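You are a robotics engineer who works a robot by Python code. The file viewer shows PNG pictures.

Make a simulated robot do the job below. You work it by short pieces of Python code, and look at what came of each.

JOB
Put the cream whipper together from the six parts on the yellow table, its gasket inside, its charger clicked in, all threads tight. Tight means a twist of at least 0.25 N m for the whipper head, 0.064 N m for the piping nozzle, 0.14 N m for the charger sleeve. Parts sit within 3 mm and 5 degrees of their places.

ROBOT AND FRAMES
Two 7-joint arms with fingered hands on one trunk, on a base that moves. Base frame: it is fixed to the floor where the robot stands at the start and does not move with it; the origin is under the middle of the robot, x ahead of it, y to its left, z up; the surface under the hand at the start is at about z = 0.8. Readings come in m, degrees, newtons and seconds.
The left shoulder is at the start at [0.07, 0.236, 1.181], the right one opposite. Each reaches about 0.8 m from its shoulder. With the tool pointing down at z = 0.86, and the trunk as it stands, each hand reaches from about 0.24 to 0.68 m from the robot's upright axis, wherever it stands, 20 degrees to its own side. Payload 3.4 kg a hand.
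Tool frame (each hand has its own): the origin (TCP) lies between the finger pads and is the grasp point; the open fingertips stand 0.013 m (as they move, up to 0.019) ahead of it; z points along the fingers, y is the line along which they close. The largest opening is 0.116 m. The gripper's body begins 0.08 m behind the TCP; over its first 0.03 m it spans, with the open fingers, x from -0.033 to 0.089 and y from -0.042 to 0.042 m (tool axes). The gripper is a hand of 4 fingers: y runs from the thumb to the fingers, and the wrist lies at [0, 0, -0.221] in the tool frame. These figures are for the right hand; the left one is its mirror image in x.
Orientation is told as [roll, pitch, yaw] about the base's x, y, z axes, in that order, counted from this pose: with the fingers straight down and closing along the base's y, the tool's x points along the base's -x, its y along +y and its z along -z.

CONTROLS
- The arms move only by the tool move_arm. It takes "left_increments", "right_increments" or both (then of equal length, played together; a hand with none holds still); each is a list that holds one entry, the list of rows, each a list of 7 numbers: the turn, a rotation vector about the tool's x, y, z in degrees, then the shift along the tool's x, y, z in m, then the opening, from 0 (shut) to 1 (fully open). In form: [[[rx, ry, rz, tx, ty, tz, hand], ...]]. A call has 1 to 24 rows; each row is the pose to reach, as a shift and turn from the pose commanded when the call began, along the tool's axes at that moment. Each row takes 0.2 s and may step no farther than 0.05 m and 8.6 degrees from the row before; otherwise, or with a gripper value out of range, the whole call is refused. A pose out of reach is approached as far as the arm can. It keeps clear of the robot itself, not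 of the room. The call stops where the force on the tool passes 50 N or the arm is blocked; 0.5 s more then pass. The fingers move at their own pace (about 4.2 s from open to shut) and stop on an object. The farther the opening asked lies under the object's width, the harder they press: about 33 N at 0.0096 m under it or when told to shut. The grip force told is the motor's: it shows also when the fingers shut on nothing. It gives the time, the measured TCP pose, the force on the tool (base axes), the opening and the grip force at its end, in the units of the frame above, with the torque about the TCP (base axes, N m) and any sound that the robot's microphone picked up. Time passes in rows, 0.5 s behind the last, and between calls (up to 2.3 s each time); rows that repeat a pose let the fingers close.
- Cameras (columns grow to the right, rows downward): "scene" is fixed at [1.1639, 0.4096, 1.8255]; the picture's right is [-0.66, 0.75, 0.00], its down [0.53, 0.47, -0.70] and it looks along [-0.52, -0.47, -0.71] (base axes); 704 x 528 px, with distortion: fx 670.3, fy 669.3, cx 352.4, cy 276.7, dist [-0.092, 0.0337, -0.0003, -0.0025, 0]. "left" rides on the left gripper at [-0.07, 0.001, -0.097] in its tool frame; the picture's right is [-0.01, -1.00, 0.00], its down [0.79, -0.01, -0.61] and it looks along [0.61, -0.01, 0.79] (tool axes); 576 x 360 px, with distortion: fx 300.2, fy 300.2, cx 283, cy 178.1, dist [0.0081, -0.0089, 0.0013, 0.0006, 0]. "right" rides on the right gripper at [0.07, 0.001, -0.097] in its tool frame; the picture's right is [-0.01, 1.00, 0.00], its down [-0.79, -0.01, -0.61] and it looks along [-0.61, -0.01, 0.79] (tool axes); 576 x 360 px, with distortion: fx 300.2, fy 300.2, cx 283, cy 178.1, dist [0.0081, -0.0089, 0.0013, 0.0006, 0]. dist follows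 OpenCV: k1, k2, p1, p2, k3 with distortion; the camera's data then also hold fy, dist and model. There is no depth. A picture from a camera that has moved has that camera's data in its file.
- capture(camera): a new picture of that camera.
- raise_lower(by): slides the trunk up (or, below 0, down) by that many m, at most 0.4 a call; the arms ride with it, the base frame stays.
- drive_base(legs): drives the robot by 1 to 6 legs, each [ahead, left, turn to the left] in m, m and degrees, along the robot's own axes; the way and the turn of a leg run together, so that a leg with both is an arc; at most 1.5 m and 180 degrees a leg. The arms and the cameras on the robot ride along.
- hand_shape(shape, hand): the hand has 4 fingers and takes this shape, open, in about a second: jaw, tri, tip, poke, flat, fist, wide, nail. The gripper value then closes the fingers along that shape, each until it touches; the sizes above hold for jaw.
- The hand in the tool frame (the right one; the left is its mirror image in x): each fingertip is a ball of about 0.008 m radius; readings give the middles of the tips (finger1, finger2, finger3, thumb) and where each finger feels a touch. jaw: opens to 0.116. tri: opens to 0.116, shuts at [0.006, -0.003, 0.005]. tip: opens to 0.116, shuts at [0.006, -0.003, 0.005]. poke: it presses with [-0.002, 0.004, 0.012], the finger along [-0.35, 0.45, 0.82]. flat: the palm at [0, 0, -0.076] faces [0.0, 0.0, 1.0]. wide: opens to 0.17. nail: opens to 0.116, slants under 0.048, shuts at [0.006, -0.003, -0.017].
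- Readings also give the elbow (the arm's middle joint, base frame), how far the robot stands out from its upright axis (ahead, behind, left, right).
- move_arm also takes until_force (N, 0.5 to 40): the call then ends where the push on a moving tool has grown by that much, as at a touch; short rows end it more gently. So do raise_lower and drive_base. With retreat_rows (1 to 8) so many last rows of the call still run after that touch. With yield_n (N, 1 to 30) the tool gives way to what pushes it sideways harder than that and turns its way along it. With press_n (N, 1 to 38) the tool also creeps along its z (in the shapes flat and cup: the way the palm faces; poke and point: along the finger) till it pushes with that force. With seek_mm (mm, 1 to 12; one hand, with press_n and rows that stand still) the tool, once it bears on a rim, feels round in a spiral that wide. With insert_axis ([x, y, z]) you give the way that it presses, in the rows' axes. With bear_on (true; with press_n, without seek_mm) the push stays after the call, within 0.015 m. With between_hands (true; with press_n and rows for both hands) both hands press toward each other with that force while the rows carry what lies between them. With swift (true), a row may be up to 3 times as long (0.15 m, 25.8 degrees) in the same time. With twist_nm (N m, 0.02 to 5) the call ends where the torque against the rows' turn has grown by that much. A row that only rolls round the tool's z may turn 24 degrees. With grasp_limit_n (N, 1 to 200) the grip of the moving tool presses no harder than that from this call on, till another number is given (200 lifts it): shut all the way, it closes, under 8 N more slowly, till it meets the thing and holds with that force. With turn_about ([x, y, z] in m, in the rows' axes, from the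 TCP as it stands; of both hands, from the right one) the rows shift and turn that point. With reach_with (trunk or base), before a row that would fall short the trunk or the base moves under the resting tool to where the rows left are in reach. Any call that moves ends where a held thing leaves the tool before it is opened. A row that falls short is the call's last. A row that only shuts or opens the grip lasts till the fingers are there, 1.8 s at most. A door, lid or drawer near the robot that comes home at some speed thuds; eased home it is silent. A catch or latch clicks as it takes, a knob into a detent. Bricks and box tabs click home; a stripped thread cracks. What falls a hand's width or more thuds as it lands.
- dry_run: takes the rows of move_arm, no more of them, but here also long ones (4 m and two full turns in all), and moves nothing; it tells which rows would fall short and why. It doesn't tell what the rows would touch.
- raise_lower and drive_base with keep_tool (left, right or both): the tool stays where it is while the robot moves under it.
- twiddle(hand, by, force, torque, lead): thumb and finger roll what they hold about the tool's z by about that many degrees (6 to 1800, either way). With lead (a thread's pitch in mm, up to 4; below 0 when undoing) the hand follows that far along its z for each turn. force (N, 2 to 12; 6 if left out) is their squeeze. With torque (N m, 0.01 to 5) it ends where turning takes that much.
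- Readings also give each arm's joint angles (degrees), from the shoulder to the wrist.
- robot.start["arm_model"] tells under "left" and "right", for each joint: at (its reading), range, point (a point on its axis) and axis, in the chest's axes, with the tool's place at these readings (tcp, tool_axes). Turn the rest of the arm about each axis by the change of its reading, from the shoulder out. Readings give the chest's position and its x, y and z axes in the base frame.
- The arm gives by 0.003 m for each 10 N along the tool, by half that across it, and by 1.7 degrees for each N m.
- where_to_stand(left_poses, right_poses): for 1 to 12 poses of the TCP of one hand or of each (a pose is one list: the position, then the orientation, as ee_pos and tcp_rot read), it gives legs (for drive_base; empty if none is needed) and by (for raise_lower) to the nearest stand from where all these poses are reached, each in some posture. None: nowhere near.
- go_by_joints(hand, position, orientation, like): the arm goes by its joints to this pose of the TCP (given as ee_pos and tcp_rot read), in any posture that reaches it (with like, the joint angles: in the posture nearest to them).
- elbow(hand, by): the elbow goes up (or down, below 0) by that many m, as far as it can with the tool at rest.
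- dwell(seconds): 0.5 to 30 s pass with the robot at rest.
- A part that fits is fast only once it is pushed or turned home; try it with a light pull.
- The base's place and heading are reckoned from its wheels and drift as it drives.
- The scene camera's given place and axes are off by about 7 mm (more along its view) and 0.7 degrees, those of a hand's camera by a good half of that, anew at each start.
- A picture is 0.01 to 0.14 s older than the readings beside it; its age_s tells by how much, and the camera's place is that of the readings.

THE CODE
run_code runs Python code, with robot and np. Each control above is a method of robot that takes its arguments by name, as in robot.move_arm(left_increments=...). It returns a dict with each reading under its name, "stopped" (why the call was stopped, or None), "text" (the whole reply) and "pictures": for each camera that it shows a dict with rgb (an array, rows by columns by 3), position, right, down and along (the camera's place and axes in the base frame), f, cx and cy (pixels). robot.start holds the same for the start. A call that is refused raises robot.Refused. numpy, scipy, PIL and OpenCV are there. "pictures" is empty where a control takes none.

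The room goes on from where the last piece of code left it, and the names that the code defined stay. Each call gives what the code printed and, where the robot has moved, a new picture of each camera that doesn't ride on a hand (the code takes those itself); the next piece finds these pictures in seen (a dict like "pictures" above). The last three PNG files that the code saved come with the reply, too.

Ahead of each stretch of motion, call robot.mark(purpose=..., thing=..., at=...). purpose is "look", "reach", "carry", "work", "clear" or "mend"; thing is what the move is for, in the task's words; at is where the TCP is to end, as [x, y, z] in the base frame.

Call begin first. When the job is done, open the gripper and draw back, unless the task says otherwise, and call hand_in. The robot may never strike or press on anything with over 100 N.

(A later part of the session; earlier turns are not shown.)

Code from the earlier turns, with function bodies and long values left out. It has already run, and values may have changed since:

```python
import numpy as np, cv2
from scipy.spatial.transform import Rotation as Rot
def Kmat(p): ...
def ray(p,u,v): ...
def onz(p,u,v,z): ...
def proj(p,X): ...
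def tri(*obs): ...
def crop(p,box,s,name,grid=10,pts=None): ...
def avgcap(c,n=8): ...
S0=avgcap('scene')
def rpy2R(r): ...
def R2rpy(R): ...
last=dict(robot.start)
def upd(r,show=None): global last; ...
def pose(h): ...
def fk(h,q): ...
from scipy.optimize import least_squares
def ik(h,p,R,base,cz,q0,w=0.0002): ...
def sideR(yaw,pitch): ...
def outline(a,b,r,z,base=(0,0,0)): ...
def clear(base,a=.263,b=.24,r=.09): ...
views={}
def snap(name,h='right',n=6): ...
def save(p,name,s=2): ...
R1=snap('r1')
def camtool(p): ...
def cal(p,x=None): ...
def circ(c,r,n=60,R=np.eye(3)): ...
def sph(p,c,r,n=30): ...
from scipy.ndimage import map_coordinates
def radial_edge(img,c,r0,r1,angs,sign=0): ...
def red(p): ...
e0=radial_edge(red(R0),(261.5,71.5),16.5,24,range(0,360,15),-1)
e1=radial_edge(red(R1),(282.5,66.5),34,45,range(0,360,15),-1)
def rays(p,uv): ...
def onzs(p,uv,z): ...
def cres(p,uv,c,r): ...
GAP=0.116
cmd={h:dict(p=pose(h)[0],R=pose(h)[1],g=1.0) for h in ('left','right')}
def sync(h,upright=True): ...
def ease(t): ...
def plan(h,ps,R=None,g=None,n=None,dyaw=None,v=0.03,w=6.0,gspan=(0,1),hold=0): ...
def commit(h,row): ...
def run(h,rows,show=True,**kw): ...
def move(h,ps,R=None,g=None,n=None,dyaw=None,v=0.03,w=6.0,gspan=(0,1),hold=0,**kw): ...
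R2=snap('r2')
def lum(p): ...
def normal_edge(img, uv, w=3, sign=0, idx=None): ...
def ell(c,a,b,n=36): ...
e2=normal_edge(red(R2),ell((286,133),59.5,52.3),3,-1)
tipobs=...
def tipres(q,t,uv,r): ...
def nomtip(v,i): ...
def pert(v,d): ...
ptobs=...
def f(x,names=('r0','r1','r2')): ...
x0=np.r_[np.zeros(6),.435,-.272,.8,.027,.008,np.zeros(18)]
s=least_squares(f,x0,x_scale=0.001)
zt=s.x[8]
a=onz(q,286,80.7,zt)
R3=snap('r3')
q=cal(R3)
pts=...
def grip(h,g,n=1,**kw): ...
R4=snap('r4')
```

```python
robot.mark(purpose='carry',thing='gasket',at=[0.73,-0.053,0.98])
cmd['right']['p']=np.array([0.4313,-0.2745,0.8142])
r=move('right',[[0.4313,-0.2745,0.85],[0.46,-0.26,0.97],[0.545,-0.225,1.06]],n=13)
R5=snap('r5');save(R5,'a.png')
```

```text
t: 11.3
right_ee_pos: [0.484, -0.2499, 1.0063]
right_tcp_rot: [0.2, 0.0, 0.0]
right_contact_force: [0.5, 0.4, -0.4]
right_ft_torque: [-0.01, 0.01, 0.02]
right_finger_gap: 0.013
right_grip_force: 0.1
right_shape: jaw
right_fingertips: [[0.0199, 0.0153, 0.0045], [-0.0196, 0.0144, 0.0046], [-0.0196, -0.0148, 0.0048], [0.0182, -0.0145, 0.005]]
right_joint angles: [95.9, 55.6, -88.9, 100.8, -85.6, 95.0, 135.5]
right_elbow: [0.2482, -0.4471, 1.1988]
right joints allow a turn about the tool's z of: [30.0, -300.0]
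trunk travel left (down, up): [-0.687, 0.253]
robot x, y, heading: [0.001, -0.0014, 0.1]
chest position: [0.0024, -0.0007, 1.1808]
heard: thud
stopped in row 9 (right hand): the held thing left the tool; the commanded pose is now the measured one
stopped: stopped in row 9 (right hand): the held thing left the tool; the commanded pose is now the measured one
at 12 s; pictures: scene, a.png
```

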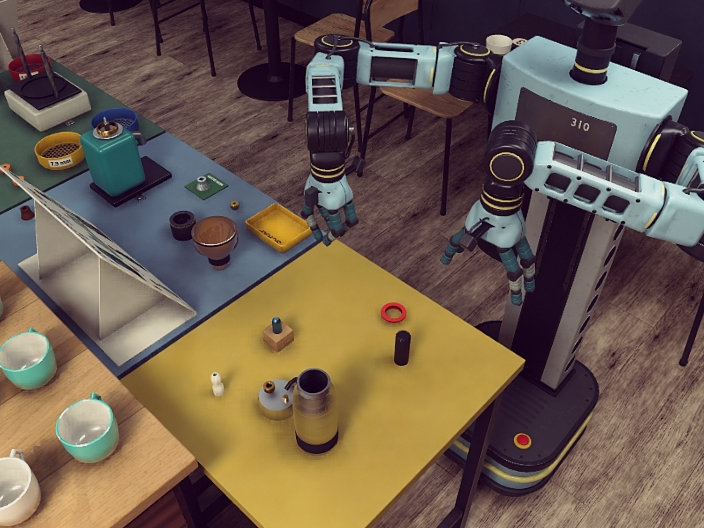

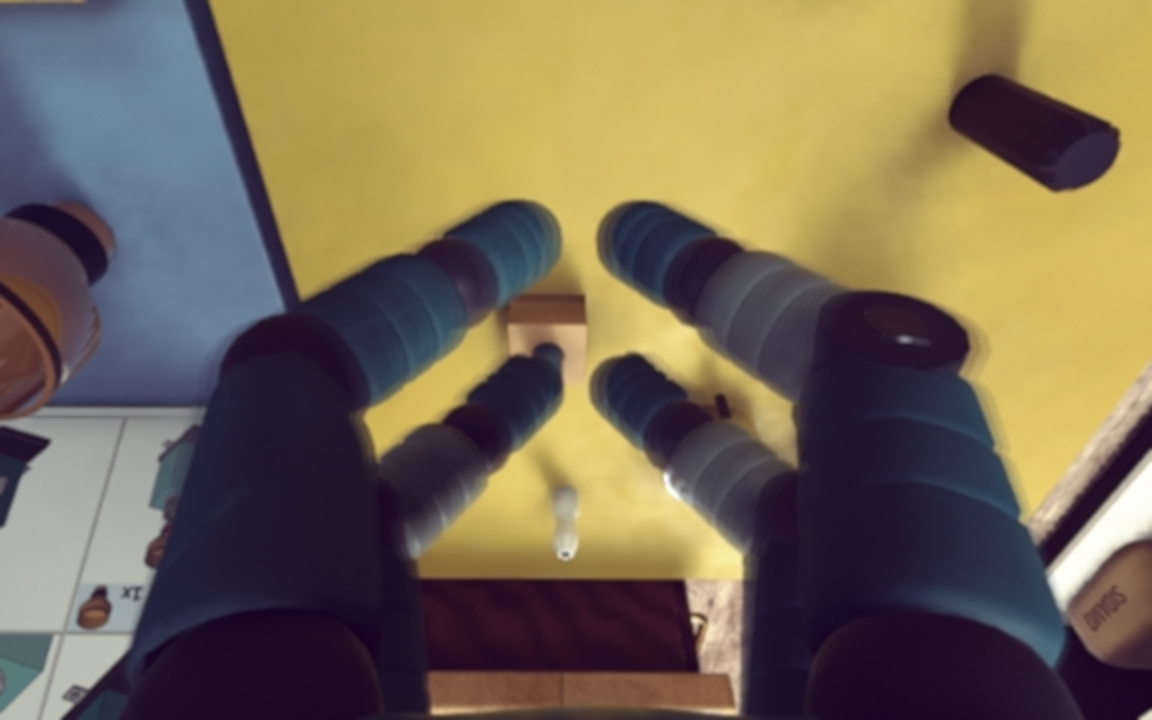

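```python
S1=avgcap('scene');L1=avgcap('left')
crop(S1,(370,292,420,332),16,'a.png');crop(S0,(315,265,365,305),16,'b.png')
crop(L1,(380,0,576,140),6,'c.png')
print(onz(S1,393,312,0.8)-onz(S0,339.6,285,0.8)+[0.432,-0.2747,0])
```

```text
[ 0.4161 -0.1416  0.    ]
at 12 s; pictures: a.png, b.png, c.png
```

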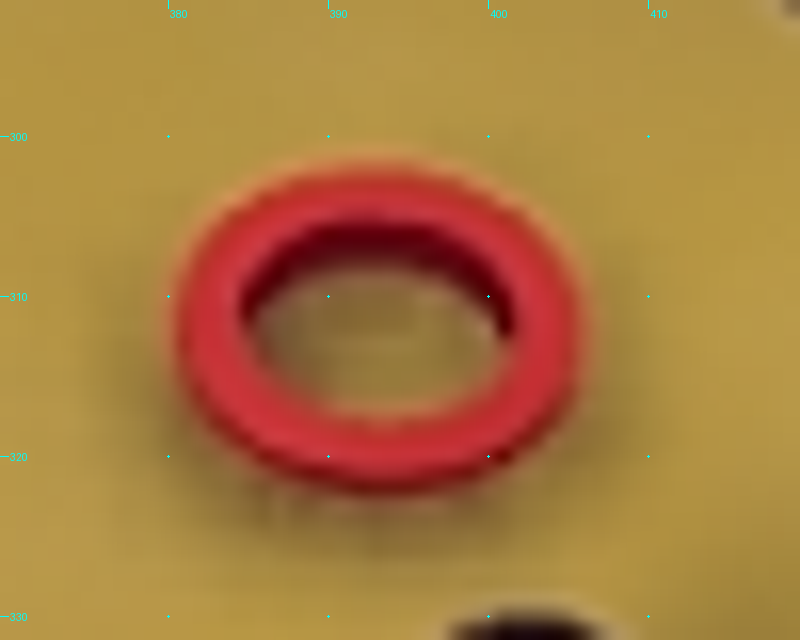

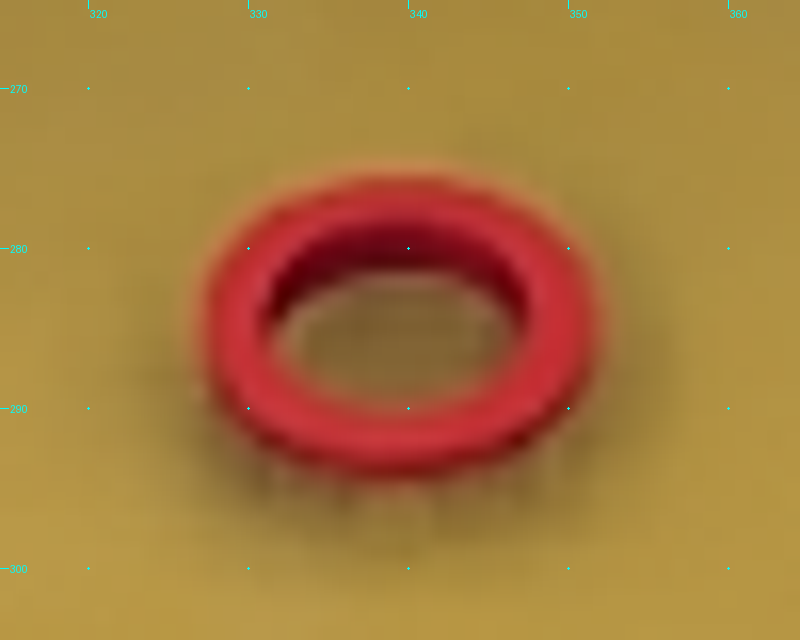

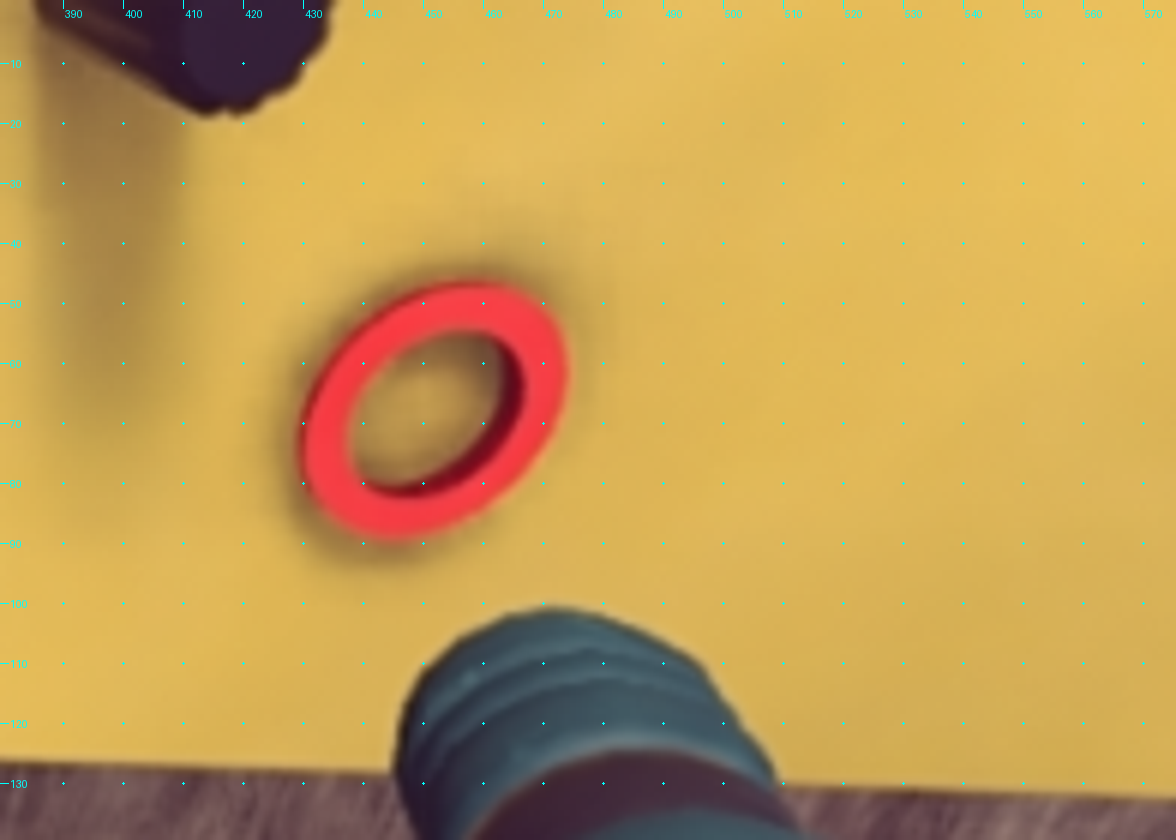

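```python
B=(0.125,-0.135,28)
print(ik('right',(0.484,-0.25,1.006),rpy2R([0,0,0]),B,1.18,np.array(last['right_joint angles'])))
print(ik('right',(0.416,-0.142,0.812),rpy2R([0,0,60]),B,1.18,np.array(last['right_joint angles'])))
```

```text
(array([  4., 108.,   4., 143., -68.,  84., 169.]), 0.0238, array([ 0.436, -0.531,  1.267]))
(array([  71.,   53., -109.,  140., -123.,   78.,  150.]), 0.0, array([ 0.543, -0.408,  1.112]))
at 12 s; pictures: none, as the robot has not moved
```

```python
B=np.array([0.125,-0.138,27.])
th=np.radians(B[2]);V=np.array([[np.sin(th),-(1-np.cos(th))],[1-np.cos(th),np.sin(th)]])/th
al=np.linalg.solve(V,B[:2]);print(al)
def arc(t):
    a=th*t+1e-9;V=np.array([[np.sin(a),-(1-np.cos(a))],[1-np.cos(a),np.sin(a)]])/a;return np.r_[V@al*t,B[2]*t]
print(np.min([clear(arc(t)) for t in np.linspace(0,1,20)],0),clear((*al,27)))
print(ik('right',(0.416,-0.142,0.812),rpy2R([0,0,75]),B,1.18,np.array(last['right_joint angles'])))
robot.mark(purpose='mend',thing='gasket',at=[0.416,-0.142,0.813])
r=upd(robot.drive_base(legs=[[float(al[0]),float(al[1]),27.0]]),'both')
R6=snap('r6');save(R6,'a.png')
```

```text
[ 0.0902 -0.1649]
[0.039 0.044] [np.float64(0.082), np.float64(0.036)]
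(array([  74.,   50., -110.,  138., -122.,   77.,  136.]), 0.0, array([ 0.544, -0.406,  1.116]))
t: 14.1
left_ee_pos: [0.5092, 0.1441, 1.1071]
left_tcp_rot: [0.2, 0.0, 27.0]
left_contact_force: [0.2, 0.7, 0.6]
left_ft_torque: [0.0, 0.0, -0.01]
left_finger_gap: 0.116
left_grip_force: 0.0
left_shape: jaw
left_fingertips: [[-0.0185, 0.066, 0.0052], [0.0189, 0.0658, 0.0054], [0.0189, -0.0655, 0.0047], [-0.0195, -0.0657, 0.0046]]
left_joint angles: [106.5, 26.6, -84.7, 89.6, -75.1, 102.5, -24.7]
left_elbow: [0.2586, 0.3041, 1.2562]
right_ee_pos: [0.6712, -0.1386, 1.0076]
right_tcp_rot: [0.2, -0.1, 27.0]
right_contact_force: [0.5, -0.1, -0.4]
right_ft_torque: [0.02, -0.02, -0.02]
right_finger_gap: 0.0
right_grip_force: 2.9
right_shape: jaw
right_fingertips: [[0.0185, 0.0073, 0.0043], [-0.0197, 0.0058, 0.0039], [-0.0195, -0.0067, 0.0037], [0.0197, -0.0058, 0.0043]]
right_joint angles: [95.9, 55.7, -88.9, 100.9, -85.7, 94.9, 135.5]
right_elbow: [0.5514, -0.4189, 1.1972]
trunk travel left (down, up): [-0.687, 0.253]
robot x, y, heading: [0.1295, -0.137, 27.1]
chest position: [0.1306, -0.1364, 1.1797]
at 14 s; pictures: scene, a.png
```

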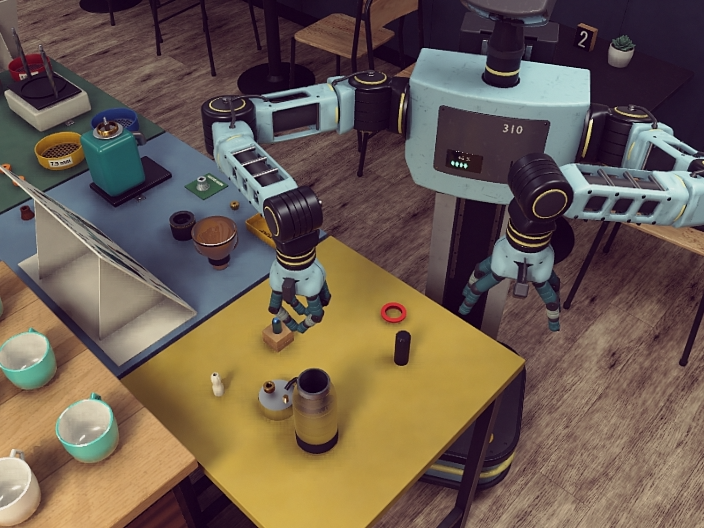

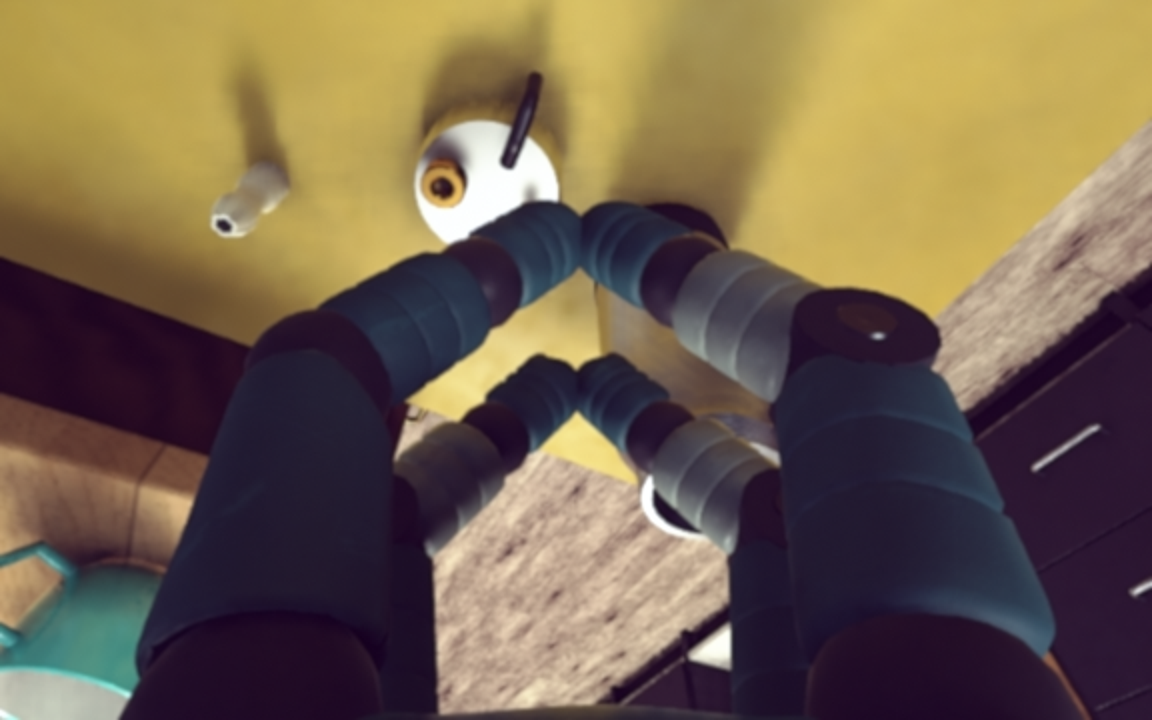

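```python
sync('right');sync('left');cmd['right']['g']=0.0
rows=plan('right',[[0.52,-0.15,0.96],[0.425,-0.143,0.88],[0.417,-0.142,0.84]],R=rpy2R([0,0,60]),g=0.052/GAP,n=13,gspan=(0,0.6))
d=robot.dry_run(right_increments=[rows]);print(d['text'])
```

```text
right hand would fall short: row 9, 10, 11 (row 9: joint 4 at its end (1 is at the shoulder); short by 0.012 m and 1.0 degrees; another posture of the arm reaches the last pose; with reach_with the robot looks for a place from which the rows are in reach)
right fingertips at the last pose, as now bent (base frame): [[0.403, -0.156, 0.834], [0.423, -0.124, 0.834], [0.434, -0.13, 0.834], [0.414, -0.163, 0.834]]
at 14 s; pictures: scene
```

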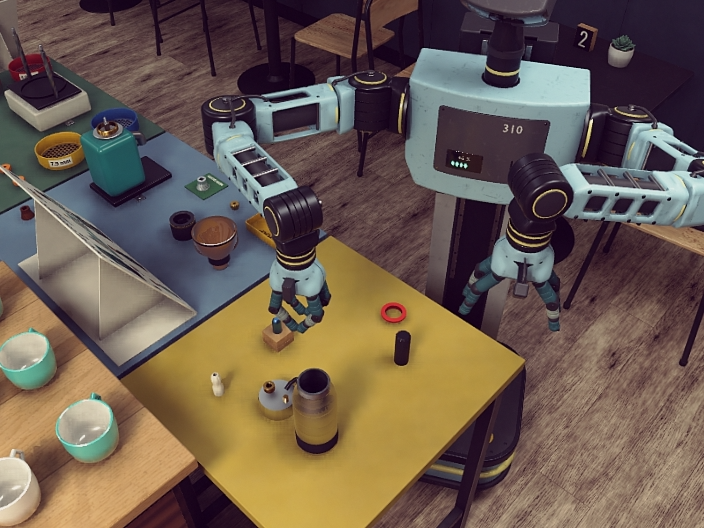

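```python
rows=plan('right',[[0.54,-0.16,0.925],[0.45,-0.152,0.852],[0.418,-0.142,0.831]],R=rpy2R([0,0,62]),g=0.052/GAP,n=13,gspan=(0,0.6))
d=robot.dry_run(right_increments=[rows]);print(d['text'])
if 'fall short' not in d['text'] or 'no row' in d['text']:
    r=run('right',rows)
    R7=snap('r7');save(R7,'a.png')
```

```text
every row is in reach
right fingertips at the last pose, as now bent (base frame): [[0.404, -0.157, 0.825], [0.423, -0.124, 0.825], [0.434, -0.13, 0.825], [0.416, -0.163, 0.825]]
t: 17.2
right_ee_pos: [0.4195, -0.1431, 0.8295]
right_tcp_rot: [-0.1, -0.1, 62.2]
right_contact_force: [-0.7, -0.2, 0.2]
right_ft_torque: [0.01, 0.04, 0.02]
right_finger_gap: 0.0516
right_grip_force: 0.2
right_shape: jaw
right_fingertips: [[0.0189, 0.0342, 0.0052], [-0.0188, 0.0332, 0.0044], [-0.0191, -0.0332, 0.005], [0.0193, -0.0344, 0.0054]]
right_joint angles: [73.6, 52.2, -107.4, 141.9, -120.8, 80.2, 149.0]
right_elbow: [0.5492, -0.4119, 1.1193]
right joints allow a turn about the tool's z of: [30.0, -340.0]
trunk travel left (down, up): [-0.687, 0.253]
robot x, y, heading: [0.1295, -0.137, 27.1]
chest position: [0.131, -0.1364, 1.1793]
at 17 s; pictures: scene, a.png
```

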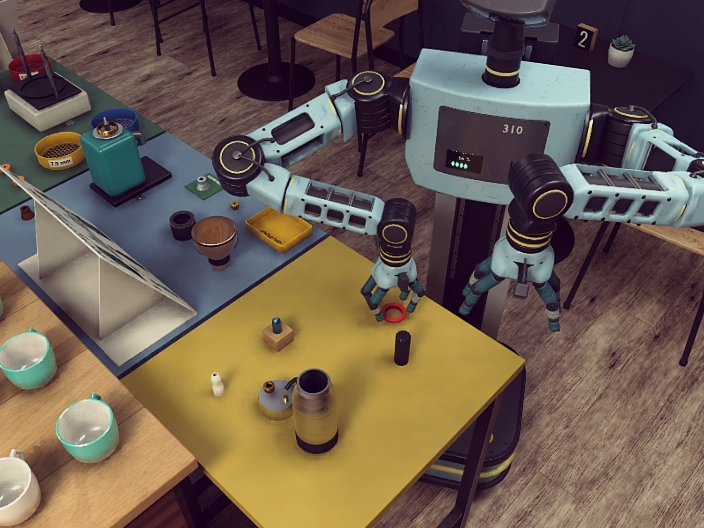

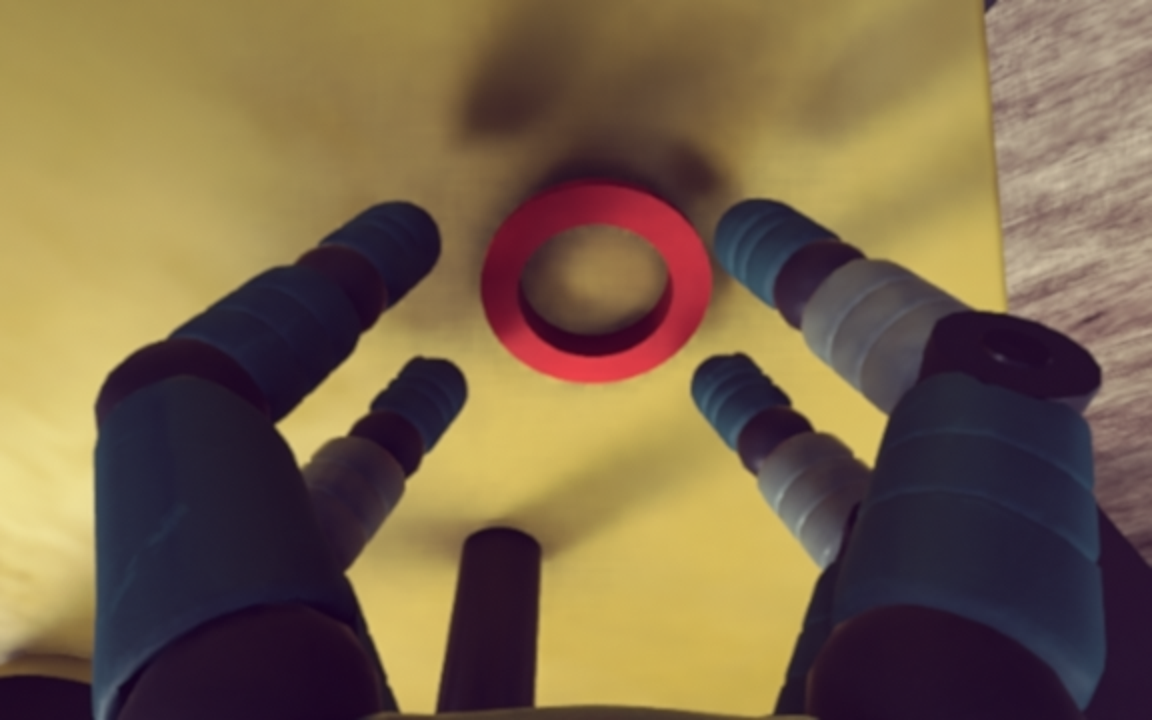

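```python
def rch(p): return p['rgb'].astype(float)[...,0]-p['rgb'].astype(float)[...,1]
def cres3(p,uv,c,r,tilt):
    n=Rot.from_rotvec([tilt[0],tilt[1],0]).apply([0,0,1]);d=rays(p,uv)
    X=p['position']+d*(((np.array(c)-p['position'])@n)/(d@n))[:,None];return np.linalg.norm(X-c,axis=1)-r
def fitring(v,c0,ro=0.0263,ri=0.0178,name=None,w=(8,4,2)):
    q=cal(v);x=np.r_[c0,0,0]
    for ww in w:
        Rr=Rot.from_rotvec([x[3],x[4],0]).as_matrix()
        eo=normal_edge(rch(v),proj(q,circ(x[:3],ro,48,Rr)),ww,-1);ei=normal_edge(rch(v),proj(q,circ(x[:3],ri,48,Rr)),ww,1)
        s=least_squares(lambda x:np.r_[cres3(q,eo,x[:3],ro,x[3:]),cres3(q,ei,x[:3],ri,x[3:])]*1000,x,loss='cauchy',f_scale=0.3,x_scale=[.001]*3+[.03]*2);x=s.x
    if name:
        Rr=Rot.from_rotvec([x[3],x[4],0]).as_matrix()
        crop(v,(160,40,420,260),4,name,grid=20,pts=np.r_[proj(q,circ(x[:3],ro,48,Rr)),proj(q,circ(x[:3],ri,48,Rr))])
    return x[:3],np.degrees(x[3:]),v['R'].T@(x[:3]-v['tcp']),np.median(np.abs(s.fun))
for v in (R2,R3,R4): print(fitring(v,[0.432,-0.2747,0.8103]))
g0=onz(cal(R7),298,146,0.81);print(fitring(R7,g0,name='a.png'))
crop(R6,(90,20,300,135),6,'b.png');crop(R6,(280,90,400,280),6,'c.png')
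```

```text
(array([ 0.4323, -0.275 ,  0.8106]), array([-0.165 , -0.3593]), array([ 0.0035, -0.0012,  0.0165]), np.float64(0.10179757065563108))
(array([ 0.4315, -0.2737,  0.8105]), array([-0.1181,  0.304 ]), array([-0.0009,  0.0007,  0.0032]), np.float64(0.070067161645598))
(array([ 0.4314, -0.2738,  0.8102]), array([-0.082 ,  0.0824]), array([-0.0008,  0.0005,  0.0034]), np.float64(0.0836818274825464))
(array([ 0.4169, -0.1396,  0.8111]), array([ 0.3243, -0.2492]), array([-0.0018,  0.004 ,  0.0184]), np.float64(0.1165251142363228))
at 17 s; pictures: a.png, b.png, c.png
```

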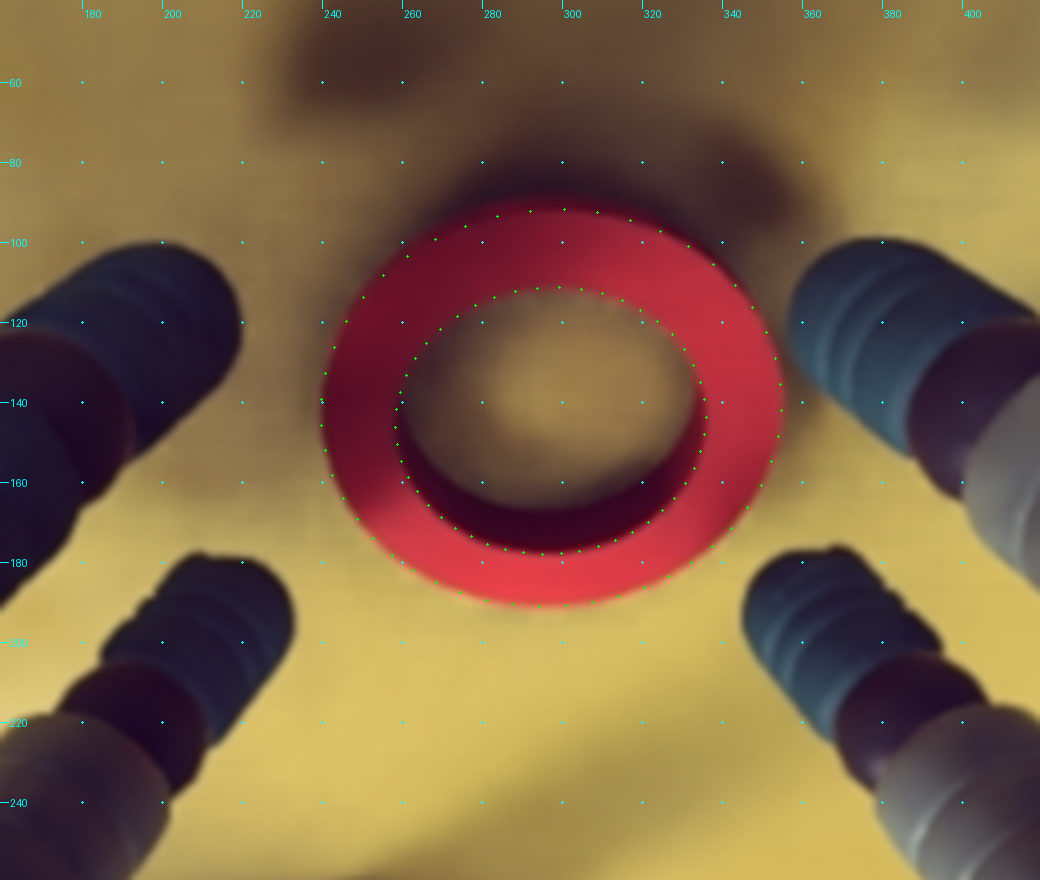

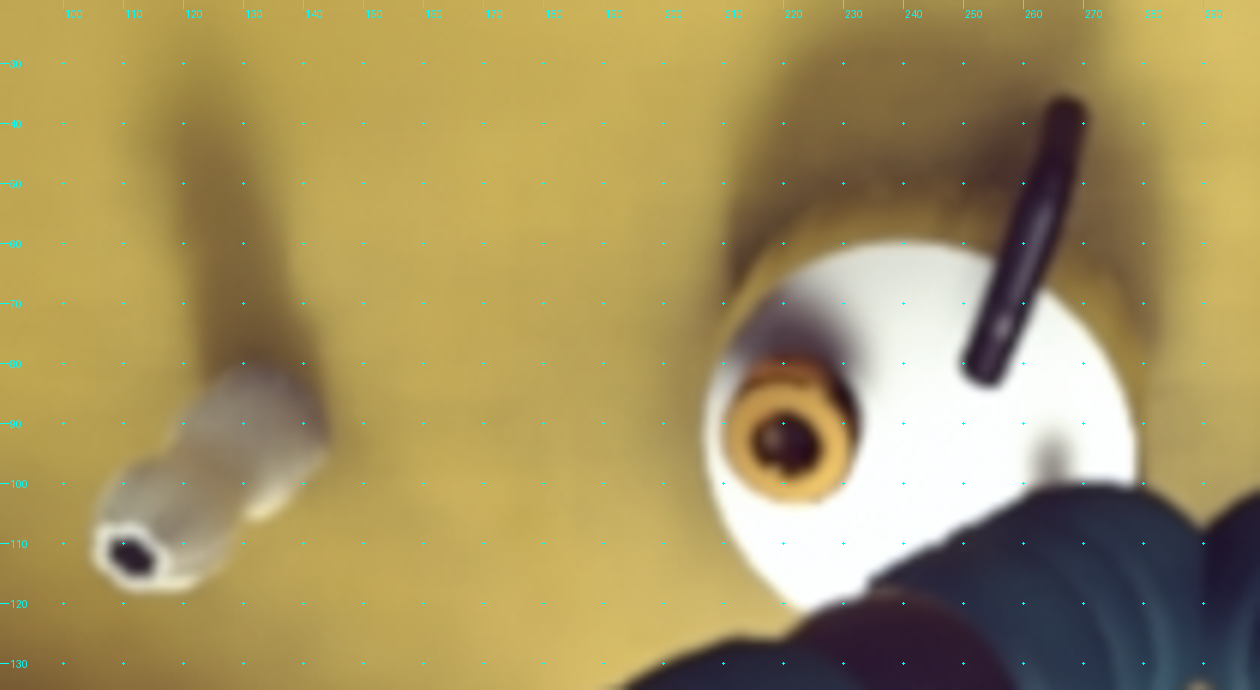

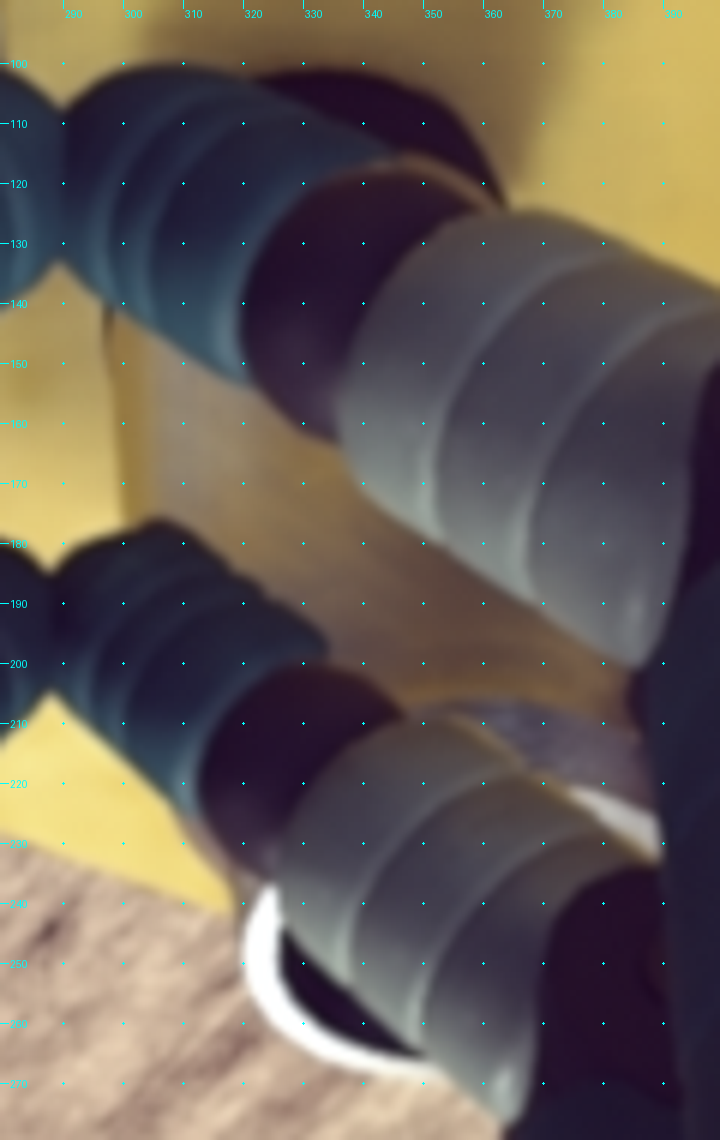

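```python
def scal(x,p=None):
    q=dict(S0 if p is None else p);Rc=np.stack([S0['right'],S0['down'],S0['along']],1)@Rot.from_rotvec(x[3:6]).as_matrix()
    q['position']=S0['position']+x[:3];q['right'],q['down'],q['along']=Rc.T;return q
ptobs={'inlet':{'r0':(322.7,238),'r1':(368.5,326.3),'r6':(220.4,93.4),'s':(268.4,384.8)},
'b1':{'r0':(259,181.2),'r1':(272.3,251.7),'r5':(254,161)},'b2':{'r0':(285.7,181),'r1':(317.3,252),'s':(292.7,329.7),'r5':(293.3,161.5)},'b3':{'r0':(285,170),'r1':(314,228),'s':(293.6,339.6)},
'b4':{'r1':(314.3,277.7),'s':(276.3,341.6)},'b5':{'r1':(272.5,278),'s':(261.5,331.2)},
'noz':{'r0':(279,262.3),'s':(214.2,374),'r6':(111.5,112),'r5':(282.5,275.7)},
'slv':{'r0':(433.5,136.8),'s':(403,334.7),'r5':(543.5,79.5)}}
old=('r0','r1','r5')
def drift(v,d):
    w=dict(v);Rz=Rot.from_euler('z',d[2]).as_matrix();c=np.array([0.13,-0.137,0]);w['tcp']=Rz@(v['tcp']-c)+c+[d[0],d[1],0];w['R']=Rz@v['R'];return w
rimS=normal_edge(lum(S0),ell((313,380.5),14.3,11.8),2,1)
rim6=np.array([(326,245),(327,252),(331,258),(337,262),(344,264.5),(350,265.5)]);rim6o=np.array([(323,238),(320,248),(322,257),(329,264),(340,268),(350,268.5),(378,221),(388,224.5)])
def f(x,out=False):
    Q={n:cal(drift(pert(views[n],x[14+6*i:20+6*i]),x[6:9] if n in old else np.zeros(3))) for i,n in enumerate(old+('r6',))};Q['s']=scal(x[:6])
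    res=[x[:3]/0.008,x[3:6]/0.01,x[6:8]/0.004,x[8:9]/0.008]
    for i in range(4): res+=[x[14+6*i:17+6*i]/0.0005,x[17+6*i:20+6*i]/0.002]
    P={}
    for k,o in ptobs.items():
        X,_=tri(*[(Q[n],*uv) for n,uv in o.items()]);P[k]=X
        for n,uv in o.items(): res.append((proj(Q[n],X)[0]-uv)/0.5)
    res.append([(P['b3'][2]-0.8)/0.001])
    res.append((proj(Q['s'],drift(dict(tcp=np.array([0.4318,-0.2743,0.8105]),R=np.eye(3)),x[6:9])['tcp'])[0]-(339.4,284.2))/0.4)
    res.append((proj(Q['s'],[0.4169,-0.1396,0.8108])[0]-(393.1,311.3))/0.4)
    res+=[cres(Q['s'],rimS,x[9:12],x[12])/0.001,cres(Q['r6'],rim6,x[9:12],x[12])/0.001,cres(Q['r6'],rim6o,x[9:12],x[13])/0.001]
    return P if out else np.concatenate(res)
s=least_squares(f,np.r_[np.zeros(9),.73,-.053,.972,.022,.026,np.zeros(24)],x_scale=.001);print(s.x[:14],s.fun.std());print(f(s.x,True))
SX=s.x[:6].copy();DR=s.x[6:9].copy();SC=scal(SX);bot=s.x[9:12].copy()
crop(S0,(195,350,355,470),8,'a.png',pts=np.r_[proj(SC,circ(bot,s.x[13])),proj(SC,circ([*bot[:2],0.8],0.039))])
```

```text
[-0.0015  0.0088  0.0066  0.0116 -0.0046 -0.0032  0.0017  0.0001 -0.0033  0.7327 -0.0525  0.9705  0.0231  0.0267] 0.5298624074070116
{'inlet': array([ 0.7293, -0.1766,  0.8414]), 'b1': array([ 0.6018, -0.2877,  0.8308]), 'b2': array([ 0.602 , -0.2441,  0.8316]), 'b3': array([ 0.6017, -0.2448,  0.8006]), 'b4': array([ 0.6444, -0.2453,  0.8317]), 'b5': array([ 0.645 , -0.2885,  0.8305]), 'noz': array([ 0.7841, -0.2595,  0.8534]), 'slv': array([ 0.4979, -0.0529,  0.8755])}
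at 17 s; pictures: a.png
```

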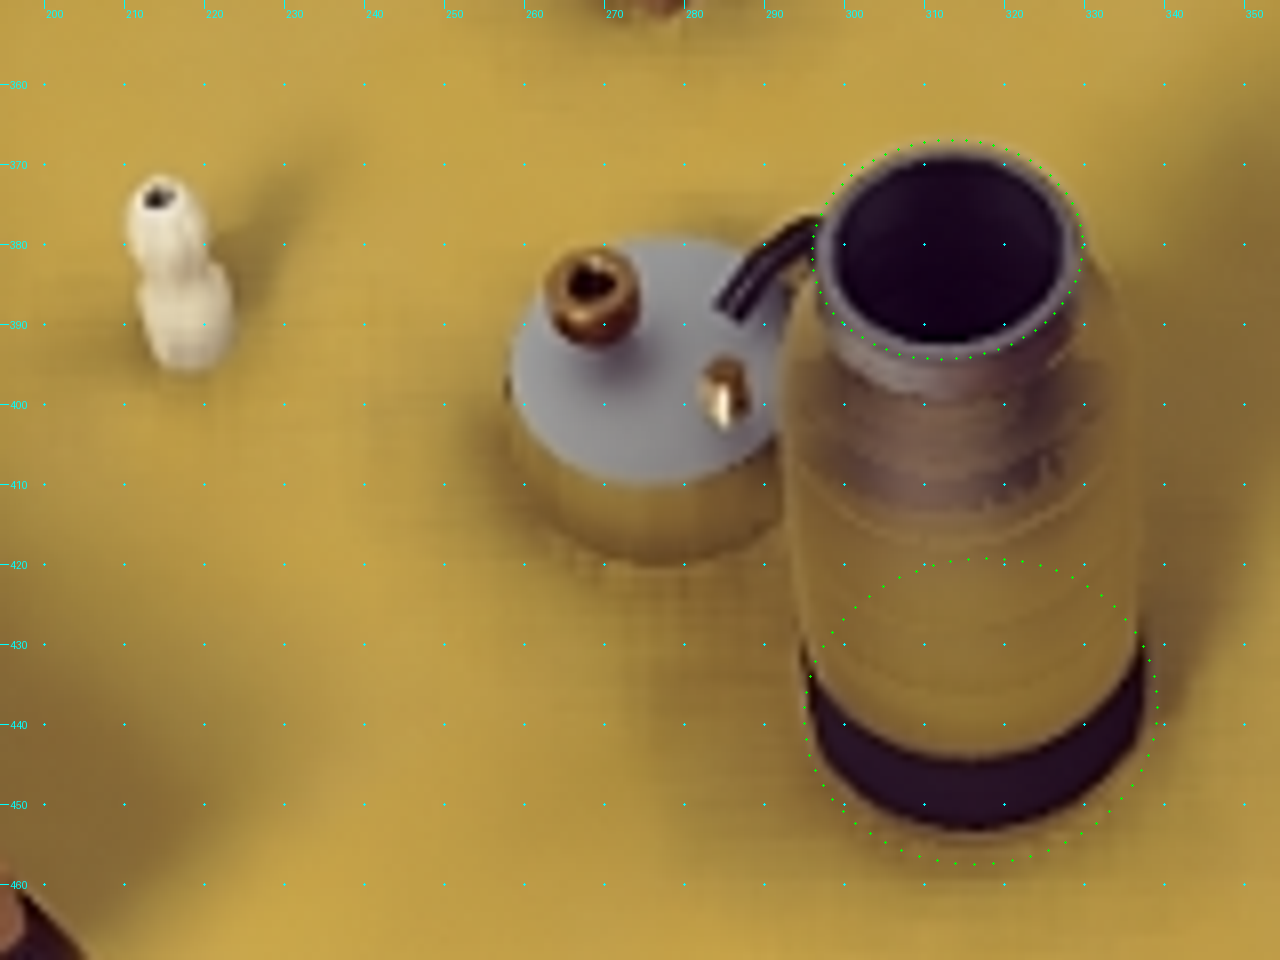

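```python
def tmove(h,d,**kw):
    c=cmd[h];return move(h,[c['p']+c['R']@np.array(x) for x in np.atleast_2d(d)],**kw)
r=tmove('right',[[-0.0017,0.0038,0.009],[-0.0017,0.0038,0.021]],g=0.047/GAP,n=9,until_force=1.5)
R8=snap('r8');print(fitring(R8,[0.4169,-0.1396,0.811],name='a.png'))
```

```text
t: 19.4
right_ee_pos: [0.4163, -0.1398, 0.8135]
right_tcp_rot: [0.1, -0.1, 62.2]
right_contact_force: [0.5, 0.6, 1.7]
right_ft_torque: [0.06, 0.05, -0.02]
right_finger_gap: 0.0478
right_grip_force: 0.0
right_shape: jaw
right_fingertips: [[0.0196, 0.032, 0.0053], [-0.0189, 0.0319, 0.0047], [-0.0191, -0.032, 0.0051], [0.0189, -0.0314, 0.0047]]
right_touch: [[0.02, 0.0345, 0.0139], [-0.0181, 0.0354, 0.0134], -, -]
right_joint angles: [71.4, 50.4, -108.4, 139.7, -123.4, 79.1, 149.6]
right_elbow: [0.547, -0.4072, 1.1111]
right joints allow a turn about the tool's z of: [30.0, -340.0]
trunk travel left (down, up): [-0.686, 0.254]
robot x, y, heading: [0.1295, -0.137, 27.1]
chest position: [0.131, -0.1364, 1.1793]
stopped in row 8 (right hand): the force on the tool changed by as much as was asked; the commanded pose now lies on the row's line, as far along as the tool got
stopped: stopped in row 8 (right hand): the force on the tool changed by as much as was asked; the commanded pose now lies on the row's line, as far along as the tool got
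(array([ 0.4165, -0.1405,  0.8108]), array([-0.0043,  0.0557]), array([ 0.0005, -0.0005,  0.0027]), np.float64(0.08692368433502011))
at 19 s; pictures: scene, a.png
```

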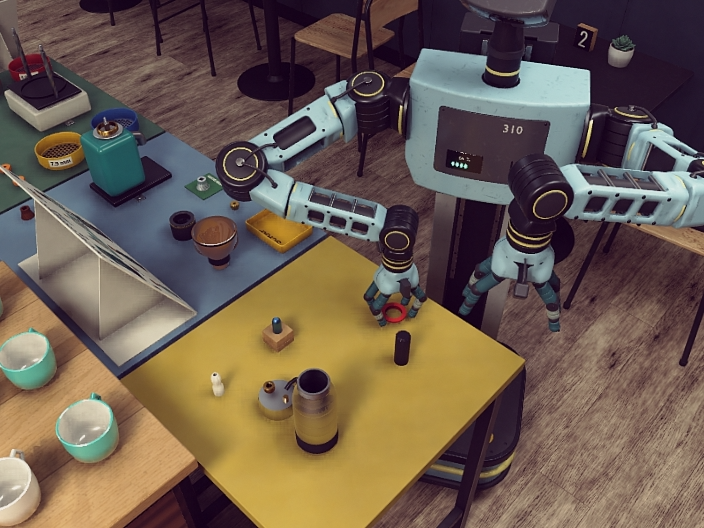

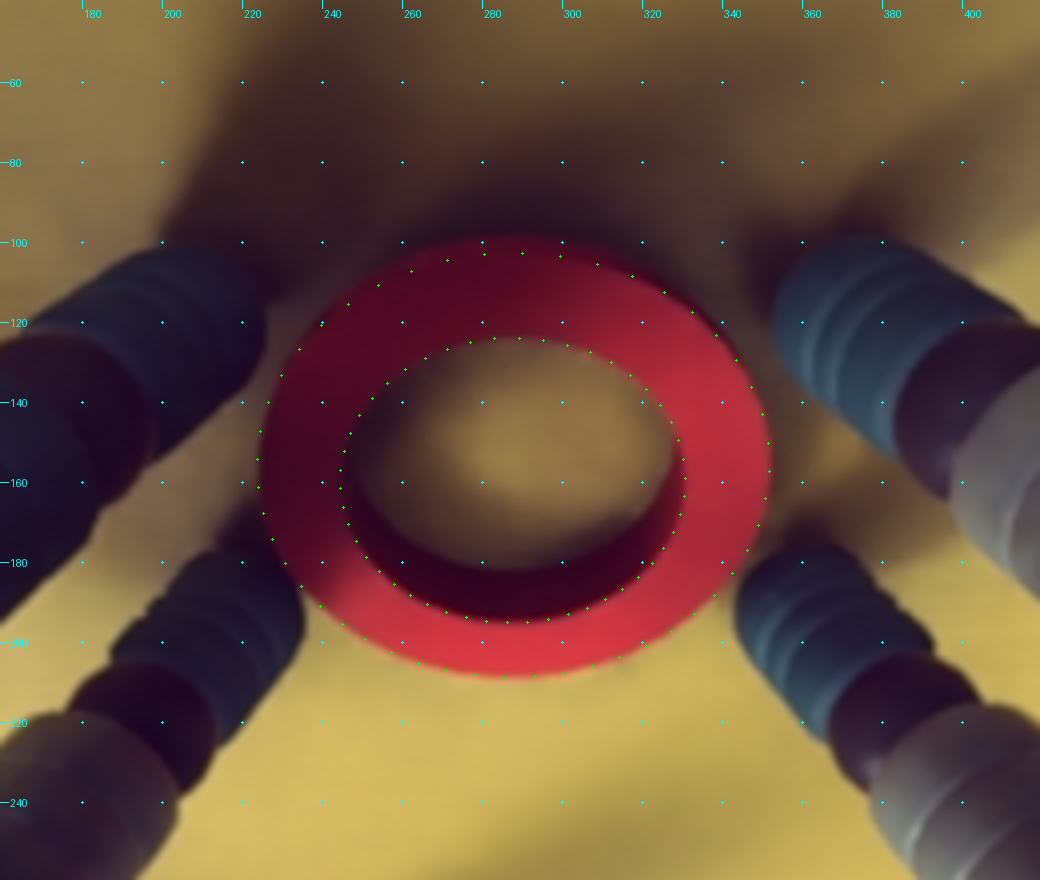

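```python
cmd['right']['g']=0.047/GAP
r=run('right',[[0,0,0,0,0,0,0.047/GAP]]+[[0,0,0,0,0,0,0.037/GAP]]*2,press_n=4,grasp_limit_n=4)
R9=snap('r9',n=3);print(fitring(R9,[0.4169,-0.1396,0.811],name='a.png'))
```

```text
t: 21.0
right_ee_pos: [0.4172, -0.138, 0.8133]
right_tcp_rot: [0.0, -0.1, 62.2]
right_contact_force: [-1.1, 0.1, 4.2]
right_mean force: [-0.42, 0.47, 2.88]
right_ft_torque: [-0.03, -0.01, -0.01]
right_finger_gap: 0.0372
right_grip_force: 2.9
right_shape: jaw
right_fingertips: [[0.0198, 0.0268, 0.0042], [-0.0186, 0.0275, 0.0043], [-0.0192, -0.0261, 0.0045], [0.0187, -0.0261, 0.0048]]
right_touch: [[0.0169, 0.024, 0.008], [-0.0152, 0.0225, 0.0042], [-0.0161, -0.0239, 0.0076], [0.0147, -0.0231, 0.0064]]
right_joint angles: [71.4, 50.4, -108.4, 139.6, -123.4, 79.1, 149.4]
right_elbow: [0.547, -0.4072, 1.1111]
right joints allow a turn about the tool's z of: [30.0, -340.0]
trunk travel left (down, up): [-0.686, 0.254]
robot x, y, heading: [0.1295, -0.137, 27.1]
chest position: [0.1306, -0.1364, 1.1793]
stopped: None
(array([ 0.4169, -0.1375,  0.8104]), array([0.7329, 0.0353]), array([-0.0003,  0.0005,  0.0029]), np.float64(0.10006888888386238))
at 21 s; pictures: scene, a.png
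```

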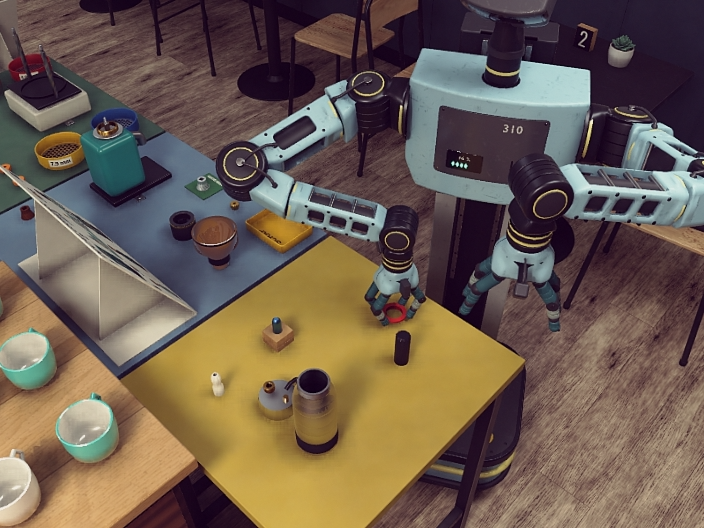

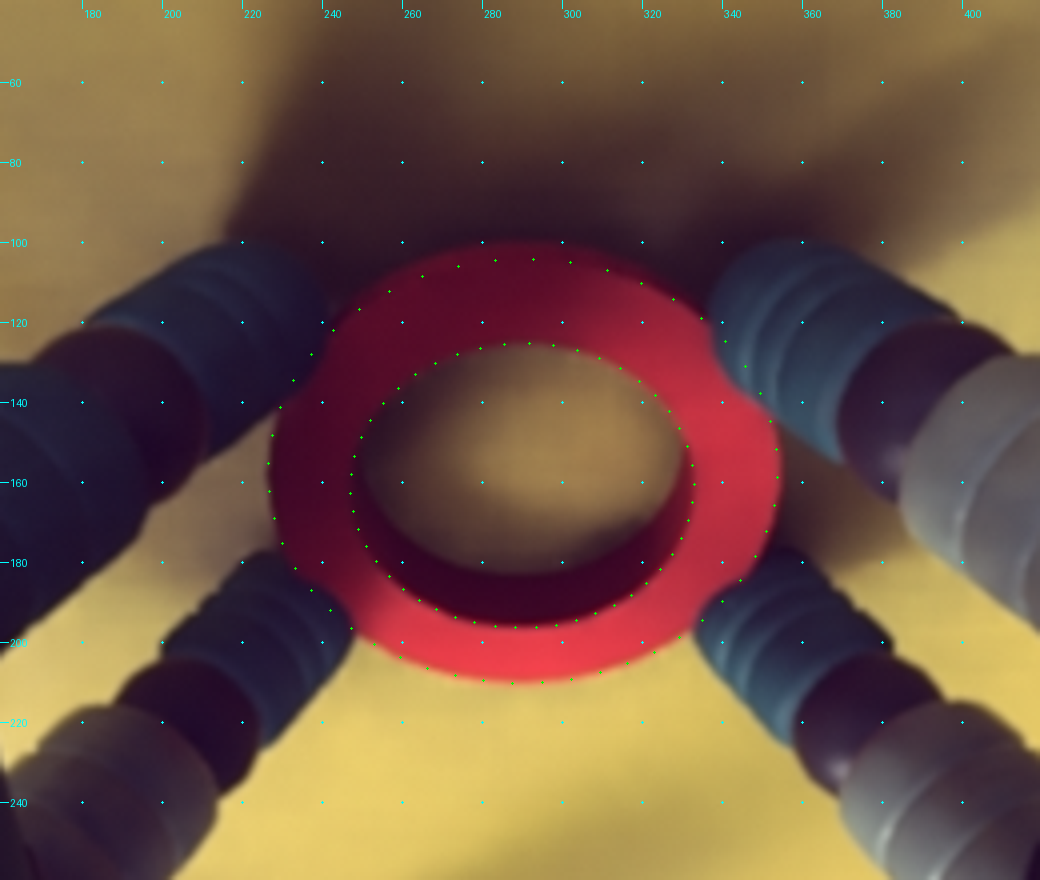

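```python
r=tmove('right',[0,0,-0.010],n=3)
for i in range(4):
    v=snap('t',n=3);o=fitring(v,v['tcp']+[0,0,-0.003],name='a.png',w=(4,2));print(o[1],o[2])
```

```text
t: 22.3
right_ee_pos: [0.4172, -0.1396, 0.8232]
right_tcp_rot: [0.0, -0.1, 62.2]
right_contact_force: [-0.4, 0.3, 0.8]
right_ft_torque: [-0.01, 0.0, -0.02]
right_finger_gap: 0.0372
right_grip_force: 0.1
right_shape: jaw
right_fingertips: [[0.0181, 0.0271, 0.0041], [-0.0188, 0.0283, 0.0049], [-0.0188, -0.0266, 0.0058], [0.0197, -0.0272, 0.0043]]
right_touch: [[0.0143, 0.0213, 0.0043], [-0.0157, 0.022, 0.0051], [-0.0138, -0.022, 0.0047], [0.0149, -0.0214, 0.0041]]
right_joint angles: [72.3, 50.8, -107.3, 140.8, -121.9, 80.2, 149.6]
right_elbow: [0.5461, -0.4062, 1.1118]
right joints allow a turn about the tool's z of: [30.0, -340.0]
trunk travel left (down, up): [-0.686, 0.254]
robot x, y, heading: [0.1295, -0.137, 27.1]
chest position: [0.1311, -0.1365, 1.1793]
[0.1004 0.3793] [-0.0004  0.0007  0.0036]
[-0.0159  0.4452] [-0.0003  0.0007  0.0034]
[0.0742 0.5075] [-0.0004  0.0007  0.0036]
[0.0992 0.4252] [-0.0003  0.0007  0.0035]
at 22 s; pictures: scene, a.png
```

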